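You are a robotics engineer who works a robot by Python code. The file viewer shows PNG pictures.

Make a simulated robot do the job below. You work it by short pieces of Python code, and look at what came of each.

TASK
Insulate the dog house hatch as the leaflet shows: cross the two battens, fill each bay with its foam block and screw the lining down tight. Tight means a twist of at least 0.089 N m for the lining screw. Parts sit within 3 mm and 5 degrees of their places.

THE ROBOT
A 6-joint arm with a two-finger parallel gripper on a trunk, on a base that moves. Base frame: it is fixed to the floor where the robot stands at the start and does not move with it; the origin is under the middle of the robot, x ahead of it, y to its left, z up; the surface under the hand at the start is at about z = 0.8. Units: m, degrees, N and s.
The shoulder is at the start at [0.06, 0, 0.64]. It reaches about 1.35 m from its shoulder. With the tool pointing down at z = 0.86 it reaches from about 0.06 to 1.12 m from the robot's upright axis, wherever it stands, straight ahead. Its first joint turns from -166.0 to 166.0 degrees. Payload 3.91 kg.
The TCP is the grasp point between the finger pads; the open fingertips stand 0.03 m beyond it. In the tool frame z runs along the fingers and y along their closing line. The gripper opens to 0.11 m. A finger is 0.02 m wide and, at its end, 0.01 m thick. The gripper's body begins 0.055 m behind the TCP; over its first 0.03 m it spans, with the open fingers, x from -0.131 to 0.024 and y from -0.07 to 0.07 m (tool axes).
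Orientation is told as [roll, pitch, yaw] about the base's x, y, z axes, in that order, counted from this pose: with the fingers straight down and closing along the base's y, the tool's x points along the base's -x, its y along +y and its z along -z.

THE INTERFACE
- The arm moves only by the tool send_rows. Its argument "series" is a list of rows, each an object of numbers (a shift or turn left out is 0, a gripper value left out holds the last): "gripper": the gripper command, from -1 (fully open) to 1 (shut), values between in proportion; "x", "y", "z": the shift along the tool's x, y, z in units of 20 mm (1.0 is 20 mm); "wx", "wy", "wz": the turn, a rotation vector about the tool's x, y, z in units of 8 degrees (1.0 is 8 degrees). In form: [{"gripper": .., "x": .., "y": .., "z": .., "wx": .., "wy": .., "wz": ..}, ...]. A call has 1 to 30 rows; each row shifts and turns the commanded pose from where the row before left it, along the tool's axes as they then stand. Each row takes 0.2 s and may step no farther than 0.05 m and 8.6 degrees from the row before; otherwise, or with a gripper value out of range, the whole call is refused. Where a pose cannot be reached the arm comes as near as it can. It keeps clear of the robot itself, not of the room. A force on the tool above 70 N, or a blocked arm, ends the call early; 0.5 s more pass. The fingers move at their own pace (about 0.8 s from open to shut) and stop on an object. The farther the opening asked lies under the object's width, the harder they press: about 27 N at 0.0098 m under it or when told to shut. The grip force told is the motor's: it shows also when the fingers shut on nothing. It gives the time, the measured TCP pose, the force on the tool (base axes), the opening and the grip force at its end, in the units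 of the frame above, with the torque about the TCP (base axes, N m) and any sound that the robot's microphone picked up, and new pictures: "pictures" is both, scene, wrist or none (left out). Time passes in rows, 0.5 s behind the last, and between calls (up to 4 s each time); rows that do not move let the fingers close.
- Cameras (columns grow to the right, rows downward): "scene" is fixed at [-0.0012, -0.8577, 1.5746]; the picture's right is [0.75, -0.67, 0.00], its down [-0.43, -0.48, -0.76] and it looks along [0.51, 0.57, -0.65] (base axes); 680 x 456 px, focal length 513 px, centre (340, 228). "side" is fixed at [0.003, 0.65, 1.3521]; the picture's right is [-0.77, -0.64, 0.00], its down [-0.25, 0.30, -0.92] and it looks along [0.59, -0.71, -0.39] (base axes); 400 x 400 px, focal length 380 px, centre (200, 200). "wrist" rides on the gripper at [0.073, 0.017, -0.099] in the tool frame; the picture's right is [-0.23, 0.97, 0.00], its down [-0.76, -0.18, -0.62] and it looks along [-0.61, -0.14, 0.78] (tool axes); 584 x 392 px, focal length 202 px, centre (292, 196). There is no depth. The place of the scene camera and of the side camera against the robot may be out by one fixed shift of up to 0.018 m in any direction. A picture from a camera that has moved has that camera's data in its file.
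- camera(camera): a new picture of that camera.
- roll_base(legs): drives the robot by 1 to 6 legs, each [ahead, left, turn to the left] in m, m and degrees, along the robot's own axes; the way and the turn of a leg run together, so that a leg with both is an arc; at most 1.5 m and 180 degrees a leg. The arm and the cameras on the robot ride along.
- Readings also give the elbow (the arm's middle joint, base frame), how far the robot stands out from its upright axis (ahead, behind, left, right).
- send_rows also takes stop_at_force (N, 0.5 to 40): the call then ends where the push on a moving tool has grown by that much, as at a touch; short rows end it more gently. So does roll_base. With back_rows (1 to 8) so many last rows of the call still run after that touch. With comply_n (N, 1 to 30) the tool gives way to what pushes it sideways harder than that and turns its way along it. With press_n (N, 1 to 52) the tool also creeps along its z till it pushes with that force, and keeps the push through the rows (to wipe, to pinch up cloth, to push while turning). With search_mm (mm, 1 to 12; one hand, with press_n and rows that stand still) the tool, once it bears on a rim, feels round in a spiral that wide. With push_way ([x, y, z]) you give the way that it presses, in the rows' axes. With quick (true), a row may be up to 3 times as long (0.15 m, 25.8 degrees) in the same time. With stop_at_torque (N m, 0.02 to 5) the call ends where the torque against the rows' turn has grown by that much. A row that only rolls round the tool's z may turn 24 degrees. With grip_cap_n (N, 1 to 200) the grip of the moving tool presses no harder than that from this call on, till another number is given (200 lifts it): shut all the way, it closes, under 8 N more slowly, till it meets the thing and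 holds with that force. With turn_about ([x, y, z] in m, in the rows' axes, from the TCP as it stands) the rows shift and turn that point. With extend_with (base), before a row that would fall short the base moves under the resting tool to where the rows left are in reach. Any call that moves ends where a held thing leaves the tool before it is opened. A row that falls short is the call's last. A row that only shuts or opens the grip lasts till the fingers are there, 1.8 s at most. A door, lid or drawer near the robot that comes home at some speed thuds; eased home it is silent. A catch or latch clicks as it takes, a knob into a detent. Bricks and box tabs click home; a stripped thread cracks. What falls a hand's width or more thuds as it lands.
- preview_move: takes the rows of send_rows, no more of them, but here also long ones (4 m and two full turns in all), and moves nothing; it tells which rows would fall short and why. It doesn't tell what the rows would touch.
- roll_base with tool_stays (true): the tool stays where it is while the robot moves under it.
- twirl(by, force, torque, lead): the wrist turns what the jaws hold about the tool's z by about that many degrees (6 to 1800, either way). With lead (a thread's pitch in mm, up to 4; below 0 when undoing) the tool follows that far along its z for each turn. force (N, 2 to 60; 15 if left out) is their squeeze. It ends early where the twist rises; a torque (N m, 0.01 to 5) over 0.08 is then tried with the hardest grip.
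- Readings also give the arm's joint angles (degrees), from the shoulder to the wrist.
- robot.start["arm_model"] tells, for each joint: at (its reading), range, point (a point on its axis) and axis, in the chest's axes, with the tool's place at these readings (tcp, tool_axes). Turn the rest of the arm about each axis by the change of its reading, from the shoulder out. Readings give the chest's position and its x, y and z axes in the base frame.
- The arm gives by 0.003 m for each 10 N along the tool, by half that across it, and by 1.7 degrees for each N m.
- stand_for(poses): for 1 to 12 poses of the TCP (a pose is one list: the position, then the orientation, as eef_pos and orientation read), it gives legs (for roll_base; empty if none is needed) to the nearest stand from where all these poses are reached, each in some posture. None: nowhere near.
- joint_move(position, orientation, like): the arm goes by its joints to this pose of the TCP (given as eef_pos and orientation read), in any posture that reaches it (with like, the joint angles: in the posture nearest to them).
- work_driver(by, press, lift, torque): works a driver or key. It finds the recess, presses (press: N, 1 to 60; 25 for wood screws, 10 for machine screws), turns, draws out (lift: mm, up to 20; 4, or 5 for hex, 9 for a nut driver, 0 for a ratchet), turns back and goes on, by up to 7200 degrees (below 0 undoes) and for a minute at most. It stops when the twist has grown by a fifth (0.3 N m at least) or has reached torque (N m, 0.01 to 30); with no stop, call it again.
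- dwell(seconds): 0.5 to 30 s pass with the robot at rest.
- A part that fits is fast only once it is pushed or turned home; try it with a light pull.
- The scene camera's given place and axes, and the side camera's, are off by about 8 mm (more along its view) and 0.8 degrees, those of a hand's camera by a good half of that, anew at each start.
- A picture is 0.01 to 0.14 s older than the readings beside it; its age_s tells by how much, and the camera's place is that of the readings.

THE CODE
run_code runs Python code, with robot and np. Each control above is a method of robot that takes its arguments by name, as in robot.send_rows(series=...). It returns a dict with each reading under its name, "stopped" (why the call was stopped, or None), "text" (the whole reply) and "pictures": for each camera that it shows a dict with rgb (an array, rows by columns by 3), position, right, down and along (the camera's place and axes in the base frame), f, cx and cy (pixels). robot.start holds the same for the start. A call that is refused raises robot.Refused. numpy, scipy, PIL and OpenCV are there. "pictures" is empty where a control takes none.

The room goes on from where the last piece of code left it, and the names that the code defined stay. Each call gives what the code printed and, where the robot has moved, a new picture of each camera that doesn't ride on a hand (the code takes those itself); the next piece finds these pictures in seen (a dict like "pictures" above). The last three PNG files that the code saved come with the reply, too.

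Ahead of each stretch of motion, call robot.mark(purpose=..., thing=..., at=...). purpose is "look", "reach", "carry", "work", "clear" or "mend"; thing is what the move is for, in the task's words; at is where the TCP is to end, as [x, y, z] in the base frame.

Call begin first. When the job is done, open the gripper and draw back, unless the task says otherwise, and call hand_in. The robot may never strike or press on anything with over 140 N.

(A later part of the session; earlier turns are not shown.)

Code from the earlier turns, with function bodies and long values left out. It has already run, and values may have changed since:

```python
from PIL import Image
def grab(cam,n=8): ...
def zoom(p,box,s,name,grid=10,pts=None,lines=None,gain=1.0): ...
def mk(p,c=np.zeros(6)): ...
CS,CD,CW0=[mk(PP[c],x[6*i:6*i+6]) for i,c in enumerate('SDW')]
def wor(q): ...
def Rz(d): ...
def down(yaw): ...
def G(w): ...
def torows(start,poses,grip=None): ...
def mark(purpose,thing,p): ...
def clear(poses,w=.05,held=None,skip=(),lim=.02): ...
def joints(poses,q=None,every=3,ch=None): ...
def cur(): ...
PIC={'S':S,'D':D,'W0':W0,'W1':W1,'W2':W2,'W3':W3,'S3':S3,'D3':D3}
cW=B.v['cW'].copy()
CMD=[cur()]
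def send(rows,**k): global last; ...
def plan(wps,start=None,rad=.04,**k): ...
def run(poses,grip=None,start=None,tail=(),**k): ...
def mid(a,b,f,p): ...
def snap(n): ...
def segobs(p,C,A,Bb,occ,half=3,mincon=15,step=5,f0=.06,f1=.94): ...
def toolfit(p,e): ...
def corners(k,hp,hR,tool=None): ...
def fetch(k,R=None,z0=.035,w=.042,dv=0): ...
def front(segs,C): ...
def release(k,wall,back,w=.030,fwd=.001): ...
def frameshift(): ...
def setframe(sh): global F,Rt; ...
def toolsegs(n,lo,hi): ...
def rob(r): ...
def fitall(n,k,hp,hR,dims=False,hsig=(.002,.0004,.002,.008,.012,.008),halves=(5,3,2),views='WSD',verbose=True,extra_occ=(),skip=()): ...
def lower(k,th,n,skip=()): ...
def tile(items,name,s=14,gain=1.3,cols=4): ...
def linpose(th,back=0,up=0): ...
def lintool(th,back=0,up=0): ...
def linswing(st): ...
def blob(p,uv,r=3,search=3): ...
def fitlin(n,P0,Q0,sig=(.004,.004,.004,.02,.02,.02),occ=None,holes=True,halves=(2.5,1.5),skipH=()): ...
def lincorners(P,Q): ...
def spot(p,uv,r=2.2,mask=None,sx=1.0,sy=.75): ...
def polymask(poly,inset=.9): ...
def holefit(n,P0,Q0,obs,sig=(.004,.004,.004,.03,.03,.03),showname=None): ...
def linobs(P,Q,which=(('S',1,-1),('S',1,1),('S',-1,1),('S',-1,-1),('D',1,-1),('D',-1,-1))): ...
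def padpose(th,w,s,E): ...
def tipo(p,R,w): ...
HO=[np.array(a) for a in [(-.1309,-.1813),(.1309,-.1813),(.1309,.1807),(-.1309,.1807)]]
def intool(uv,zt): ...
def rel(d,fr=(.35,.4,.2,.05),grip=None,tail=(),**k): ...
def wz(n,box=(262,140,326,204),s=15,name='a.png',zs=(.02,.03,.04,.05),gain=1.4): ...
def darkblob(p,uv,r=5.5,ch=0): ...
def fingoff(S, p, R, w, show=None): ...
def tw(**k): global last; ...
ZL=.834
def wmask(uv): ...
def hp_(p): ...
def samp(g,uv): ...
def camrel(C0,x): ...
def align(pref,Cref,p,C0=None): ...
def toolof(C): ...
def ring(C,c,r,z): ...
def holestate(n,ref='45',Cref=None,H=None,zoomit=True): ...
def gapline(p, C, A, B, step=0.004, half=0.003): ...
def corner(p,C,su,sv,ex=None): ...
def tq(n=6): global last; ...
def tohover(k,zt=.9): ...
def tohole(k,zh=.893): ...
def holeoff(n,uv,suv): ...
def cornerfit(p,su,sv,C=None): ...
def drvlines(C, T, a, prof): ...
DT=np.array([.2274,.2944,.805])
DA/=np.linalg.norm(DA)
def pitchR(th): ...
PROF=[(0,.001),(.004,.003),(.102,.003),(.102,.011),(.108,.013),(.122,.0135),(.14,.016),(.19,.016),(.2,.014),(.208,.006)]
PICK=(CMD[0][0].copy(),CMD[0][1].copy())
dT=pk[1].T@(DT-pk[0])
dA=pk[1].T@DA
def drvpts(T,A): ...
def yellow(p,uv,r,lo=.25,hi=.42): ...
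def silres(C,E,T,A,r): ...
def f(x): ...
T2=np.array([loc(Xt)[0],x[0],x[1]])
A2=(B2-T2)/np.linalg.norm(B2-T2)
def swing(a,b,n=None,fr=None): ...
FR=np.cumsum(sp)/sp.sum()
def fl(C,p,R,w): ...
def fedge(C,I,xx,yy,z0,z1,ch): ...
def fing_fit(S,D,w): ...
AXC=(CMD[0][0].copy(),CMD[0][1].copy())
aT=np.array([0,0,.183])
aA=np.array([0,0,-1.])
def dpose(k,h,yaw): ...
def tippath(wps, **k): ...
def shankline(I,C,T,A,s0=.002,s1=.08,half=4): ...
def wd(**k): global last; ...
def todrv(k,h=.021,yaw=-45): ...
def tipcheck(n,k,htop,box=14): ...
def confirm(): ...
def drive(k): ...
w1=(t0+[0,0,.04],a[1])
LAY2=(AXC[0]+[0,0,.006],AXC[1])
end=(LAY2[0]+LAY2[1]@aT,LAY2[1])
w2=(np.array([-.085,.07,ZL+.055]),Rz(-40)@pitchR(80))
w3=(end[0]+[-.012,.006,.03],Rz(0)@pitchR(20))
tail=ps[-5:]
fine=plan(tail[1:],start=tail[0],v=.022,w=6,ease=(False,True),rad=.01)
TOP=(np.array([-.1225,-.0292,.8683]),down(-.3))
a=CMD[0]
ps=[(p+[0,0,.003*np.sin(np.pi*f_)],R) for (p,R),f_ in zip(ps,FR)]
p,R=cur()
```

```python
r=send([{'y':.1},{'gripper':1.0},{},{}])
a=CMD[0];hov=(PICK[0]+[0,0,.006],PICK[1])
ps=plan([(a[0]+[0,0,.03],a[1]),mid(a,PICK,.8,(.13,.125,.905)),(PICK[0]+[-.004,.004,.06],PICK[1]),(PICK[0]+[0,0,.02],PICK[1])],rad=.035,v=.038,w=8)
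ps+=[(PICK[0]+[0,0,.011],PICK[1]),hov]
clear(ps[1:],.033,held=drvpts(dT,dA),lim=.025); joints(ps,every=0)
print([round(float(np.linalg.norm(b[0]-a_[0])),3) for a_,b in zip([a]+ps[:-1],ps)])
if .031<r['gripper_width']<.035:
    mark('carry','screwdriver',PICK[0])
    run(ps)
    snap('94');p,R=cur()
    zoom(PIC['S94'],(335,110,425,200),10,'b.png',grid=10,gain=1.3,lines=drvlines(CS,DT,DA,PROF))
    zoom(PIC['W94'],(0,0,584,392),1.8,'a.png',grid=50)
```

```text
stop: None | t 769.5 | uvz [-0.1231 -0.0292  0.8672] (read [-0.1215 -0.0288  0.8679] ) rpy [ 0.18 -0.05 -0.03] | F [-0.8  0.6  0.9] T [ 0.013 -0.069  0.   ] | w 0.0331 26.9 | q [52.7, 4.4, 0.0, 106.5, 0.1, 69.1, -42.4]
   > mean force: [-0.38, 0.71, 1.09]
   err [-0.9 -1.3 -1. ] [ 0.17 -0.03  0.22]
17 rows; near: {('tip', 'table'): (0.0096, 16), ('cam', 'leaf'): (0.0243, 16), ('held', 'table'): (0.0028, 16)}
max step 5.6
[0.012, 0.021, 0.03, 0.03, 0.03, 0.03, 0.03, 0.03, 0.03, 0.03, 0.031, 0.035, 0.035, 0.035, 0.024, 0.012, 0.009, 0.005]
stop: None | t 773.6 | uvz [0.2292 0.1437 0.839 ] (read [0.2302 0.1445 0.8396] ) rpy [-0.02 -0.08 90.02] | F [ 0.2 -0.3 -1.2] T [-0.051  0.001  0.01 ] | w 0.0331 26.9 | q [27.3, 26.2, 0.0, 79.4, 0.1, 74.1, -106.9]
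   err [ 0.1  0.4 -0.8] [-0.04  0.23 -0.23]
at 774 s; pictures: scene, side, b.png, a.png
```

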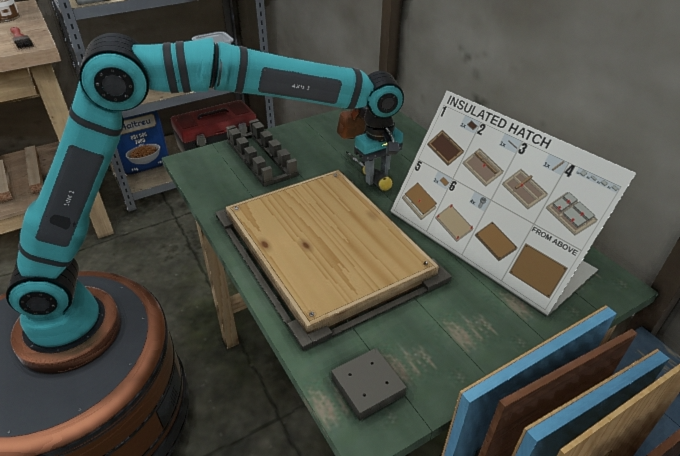

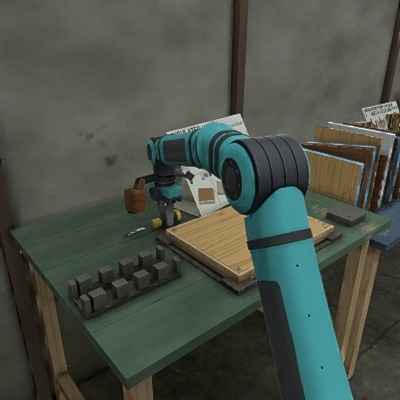

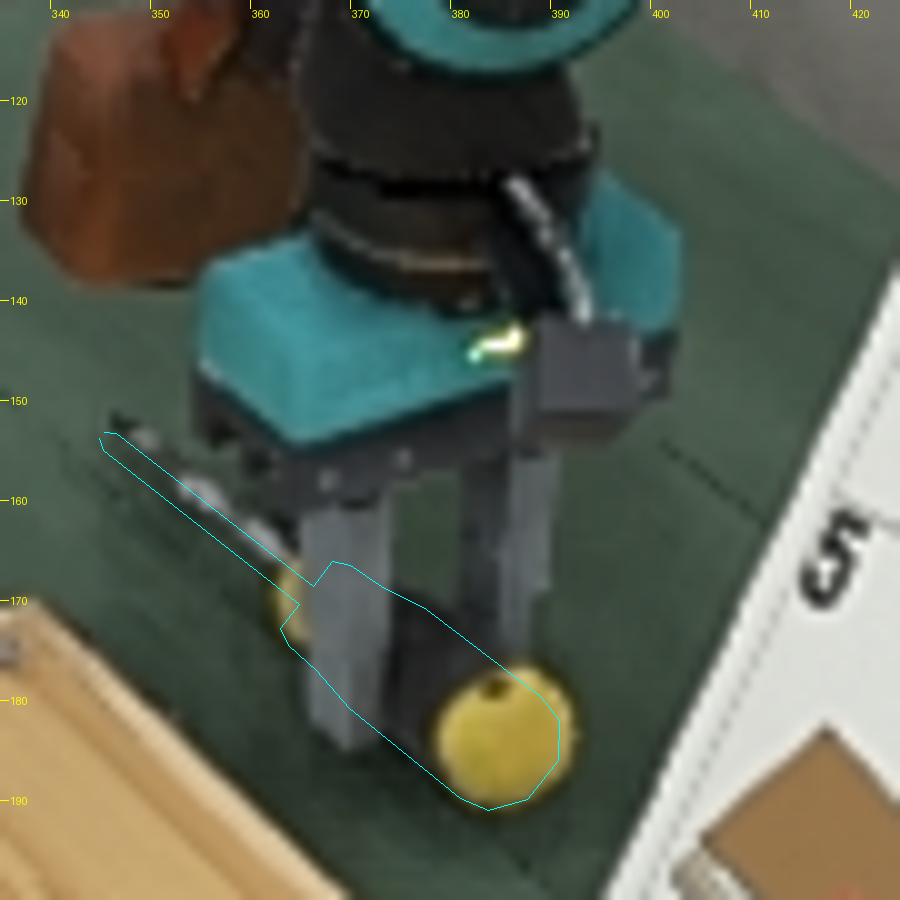

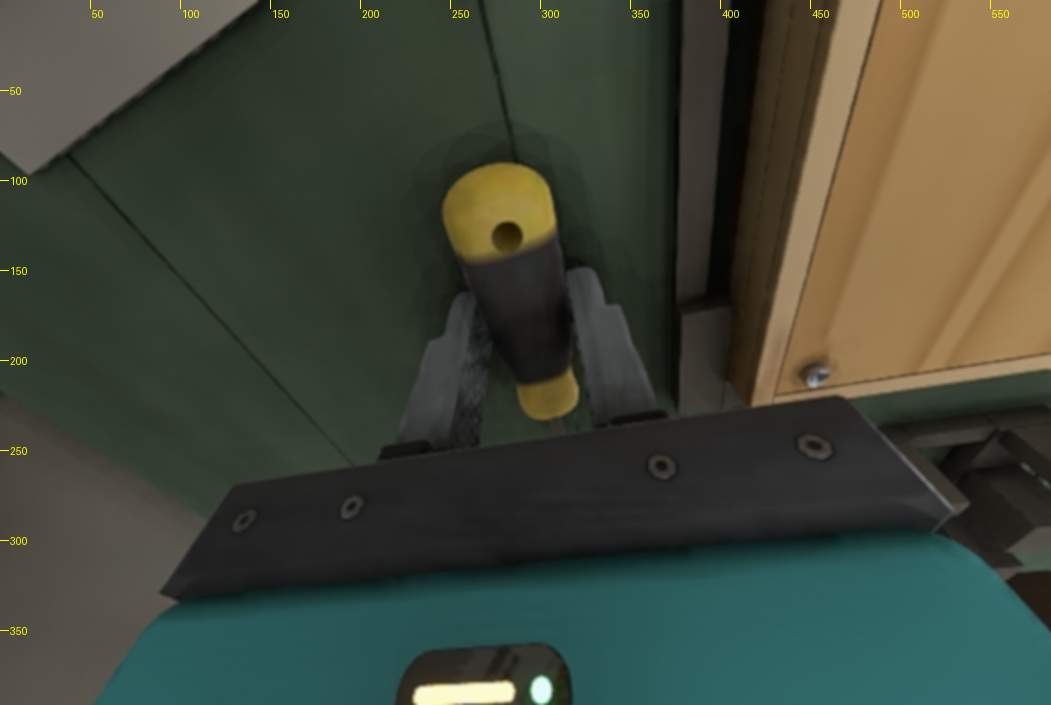

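```python
send([{'z':.075}]+[{'z':.05}]*7,stop_at_force=2.5)
a=CMD[0];endp=(np.array([.06,.25,1.02]),a[1])
ps=plan([(a[0]+[-.003,.003,.075],a[1]),endp],rad=.04,v=.035)
clear(ps[1:],.056,lim=.025);joints(ps,every=0)
mark('clear','screwdriver',endp[0])
rows=[{'gripper':G(.054)}]+torows(a,ps,lambda i,n:-1.0 if i>=4 else None)
send(rows)
snap('95')
zoom(PIC['S95'],(190,120,480,430),3.3,'a.png',grid=20,gain=1.15,lines=drvlines(CS,DT,DA,PROF))
zoom(PIC['W95'],(0,0,584,392),1.8,'b.png',grid=50)
zoom(PIC['D95'],(60,140,380,330),3.2,'c.png',grid=20,gain=1.15)
```

```text
stop: stopped in row 8: the force on the tool changed by as much as was asked; the commanded pose now lies on the row's line, as far along as the tool got | t 775.8 | uvz [0.2276 0.1444 0.8335] (read [0.2299 0.143  0.8328] ) rpy [ 0.06 -0.1  90.07] | F [-0.7 -0.7 -0.8] T [-0.002  0.01   0.02 ] | w 0.0331 26.9 | q [27.3, 26.4, 0.0, 79.7, 0.1, 73.6, -106.9]
   > stopped in row 8: the force on the tool changed by as much as was asked; the commanded pose now lies on the row's line, as far along as the tool got
10 rows; near: {}
max step 2.9
stop: None | t 779.0 | uvz [0.0612 0.2493 1.0177] (read [0.0598 0.2488 1.0171] ) rpy [-0.14 -0.02 90.5 ] | F [ 0.2 -0.6  0.7] T [-0.02  -0.004  0.   ] | w 0.1096 0.0 | q [22.7, 5.6, 0.0, 89.2, 0.0, 84.8, -102.9]
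   err [ 1.2 -0.7 -2.3] [-0.08 -0.2   0.43]
at 779 s; pictures: scene, side, a.png, b.png, c.png
```

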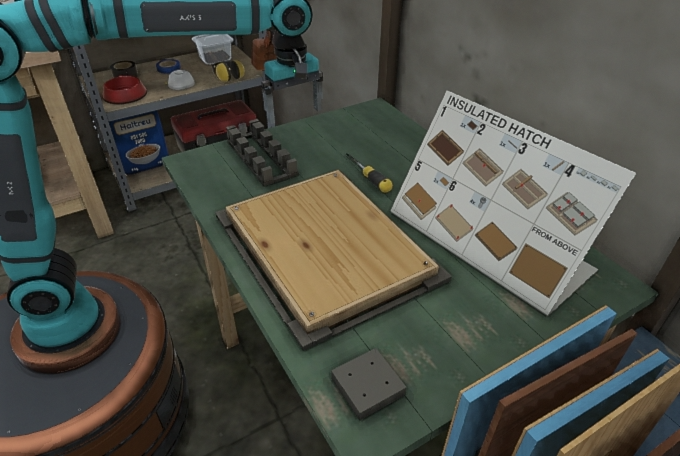

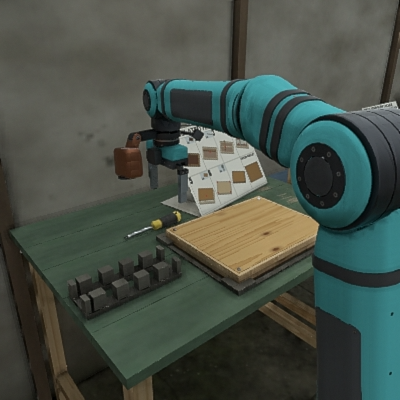

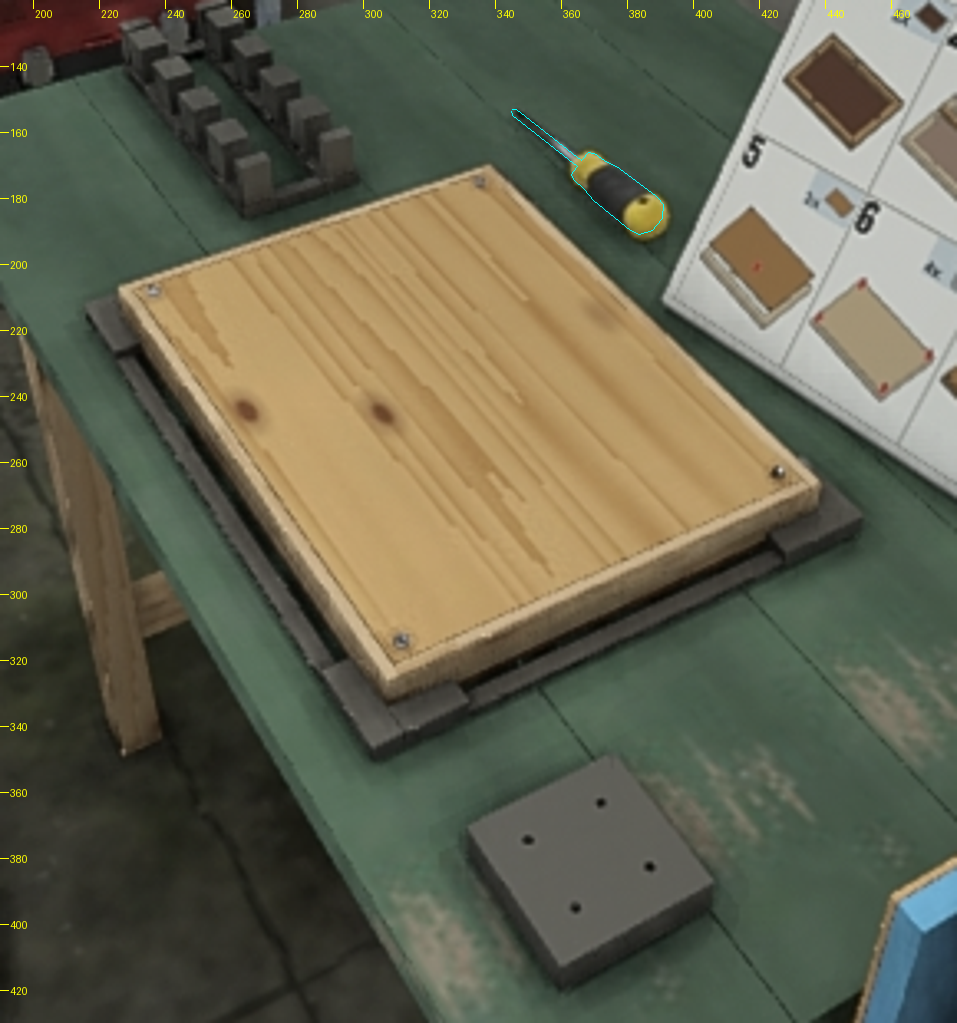

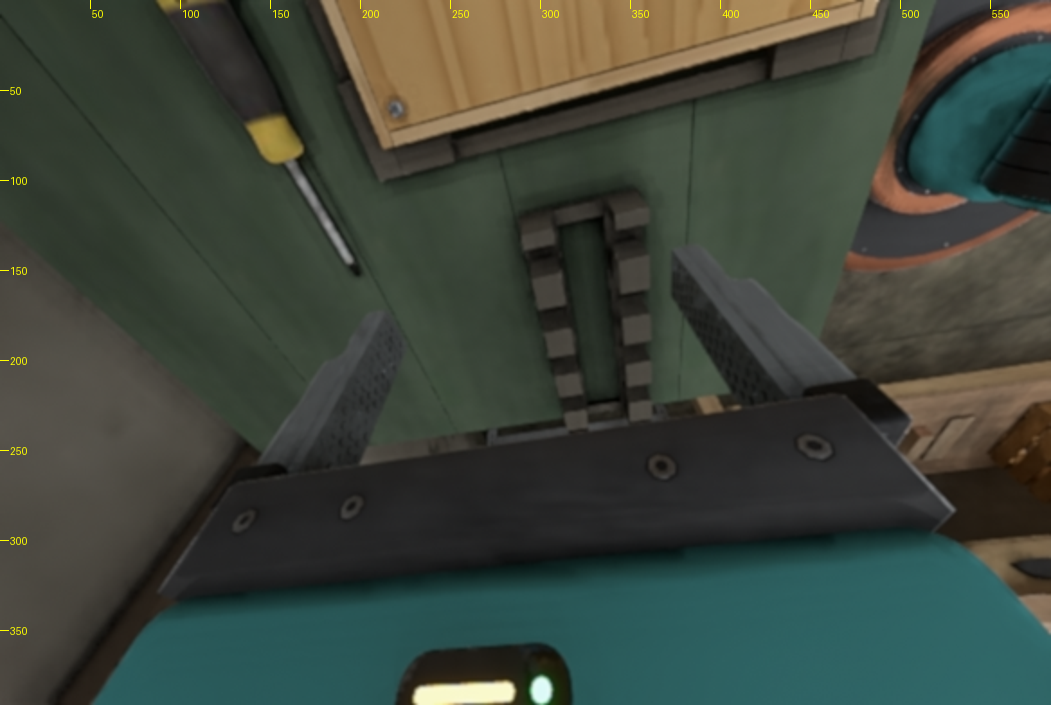

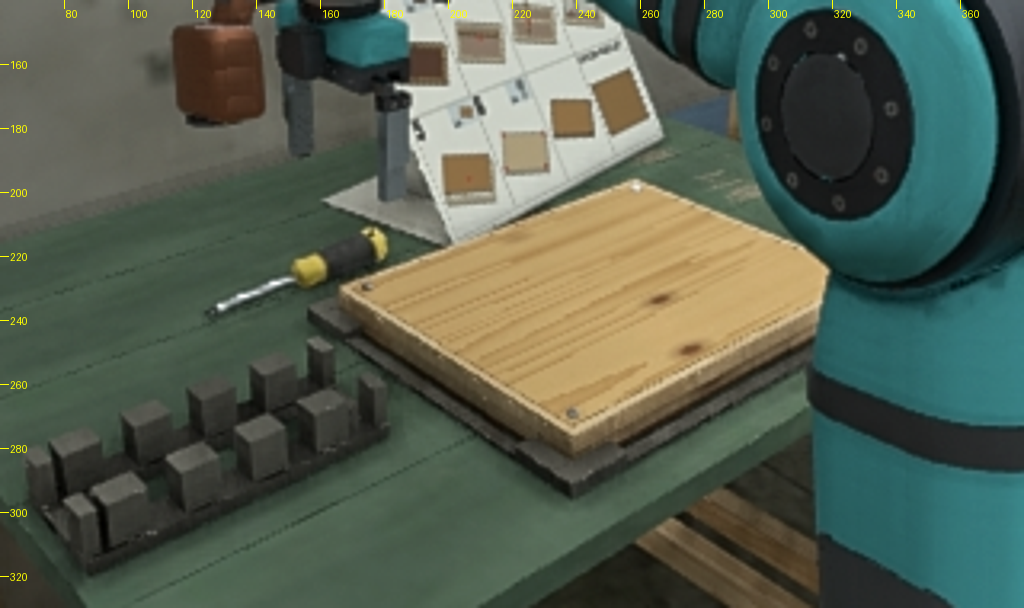

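```python
S=grab('scene',24);S0=PIC['S']['rgb'].astype(float);S1=S['rgb'].astype(float)
d=np.abs(S1*S0.mean()/S1.mean()-S0).max(2)
Image.fromarray(np.hstack([S0,np.dstack([np.clip(d*4,0,255)]*3)]).astype(np.uint8)).save('a.png')
ims=[]
for k in range(4):
    c=CS.proj(wor(np.r_[HO[k],ZL]));bx=(int(c[0])-8,int(c[1])-9,int(c[0])+8,int(c[1])+7)
    zoom(S,bx,20,'b.png',grid=0,gain=1.2,pts=[c,CS.proj(wor(np.r_[HO[k],ZL+.004]))]);ims.append(np.array(Image.open('b.png')))
Image.fromarray(np.hstack(ims)).save('b.png')
```

```text
at 779 s; pictures: a.png, b.png
```

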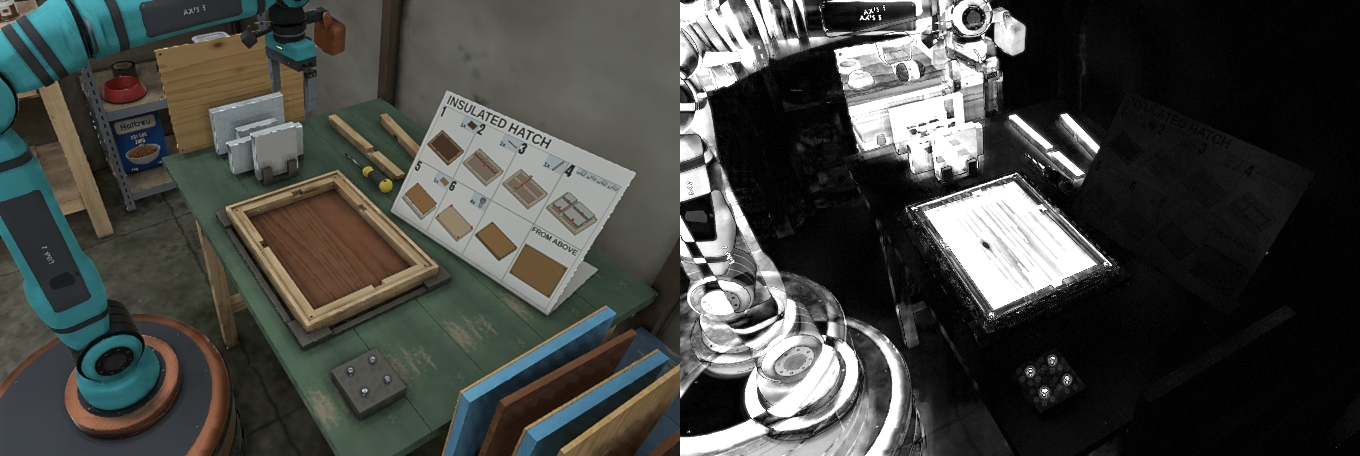

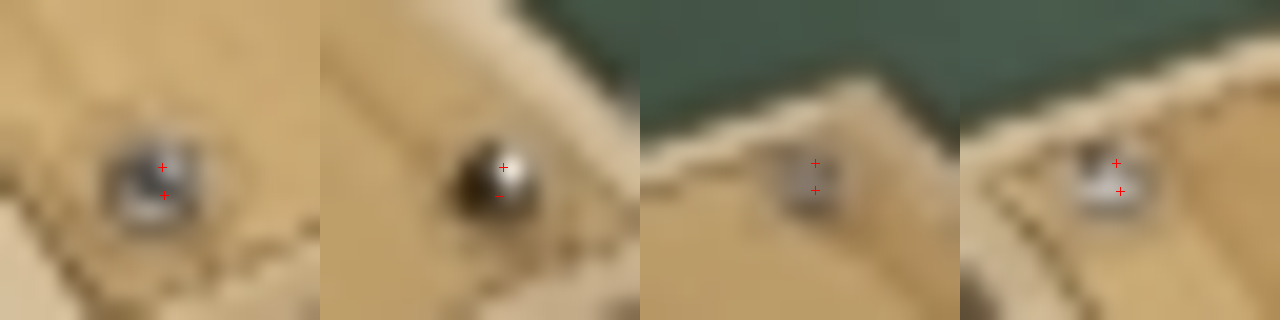

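Request:
hand_in()

```text
Handed in.
```

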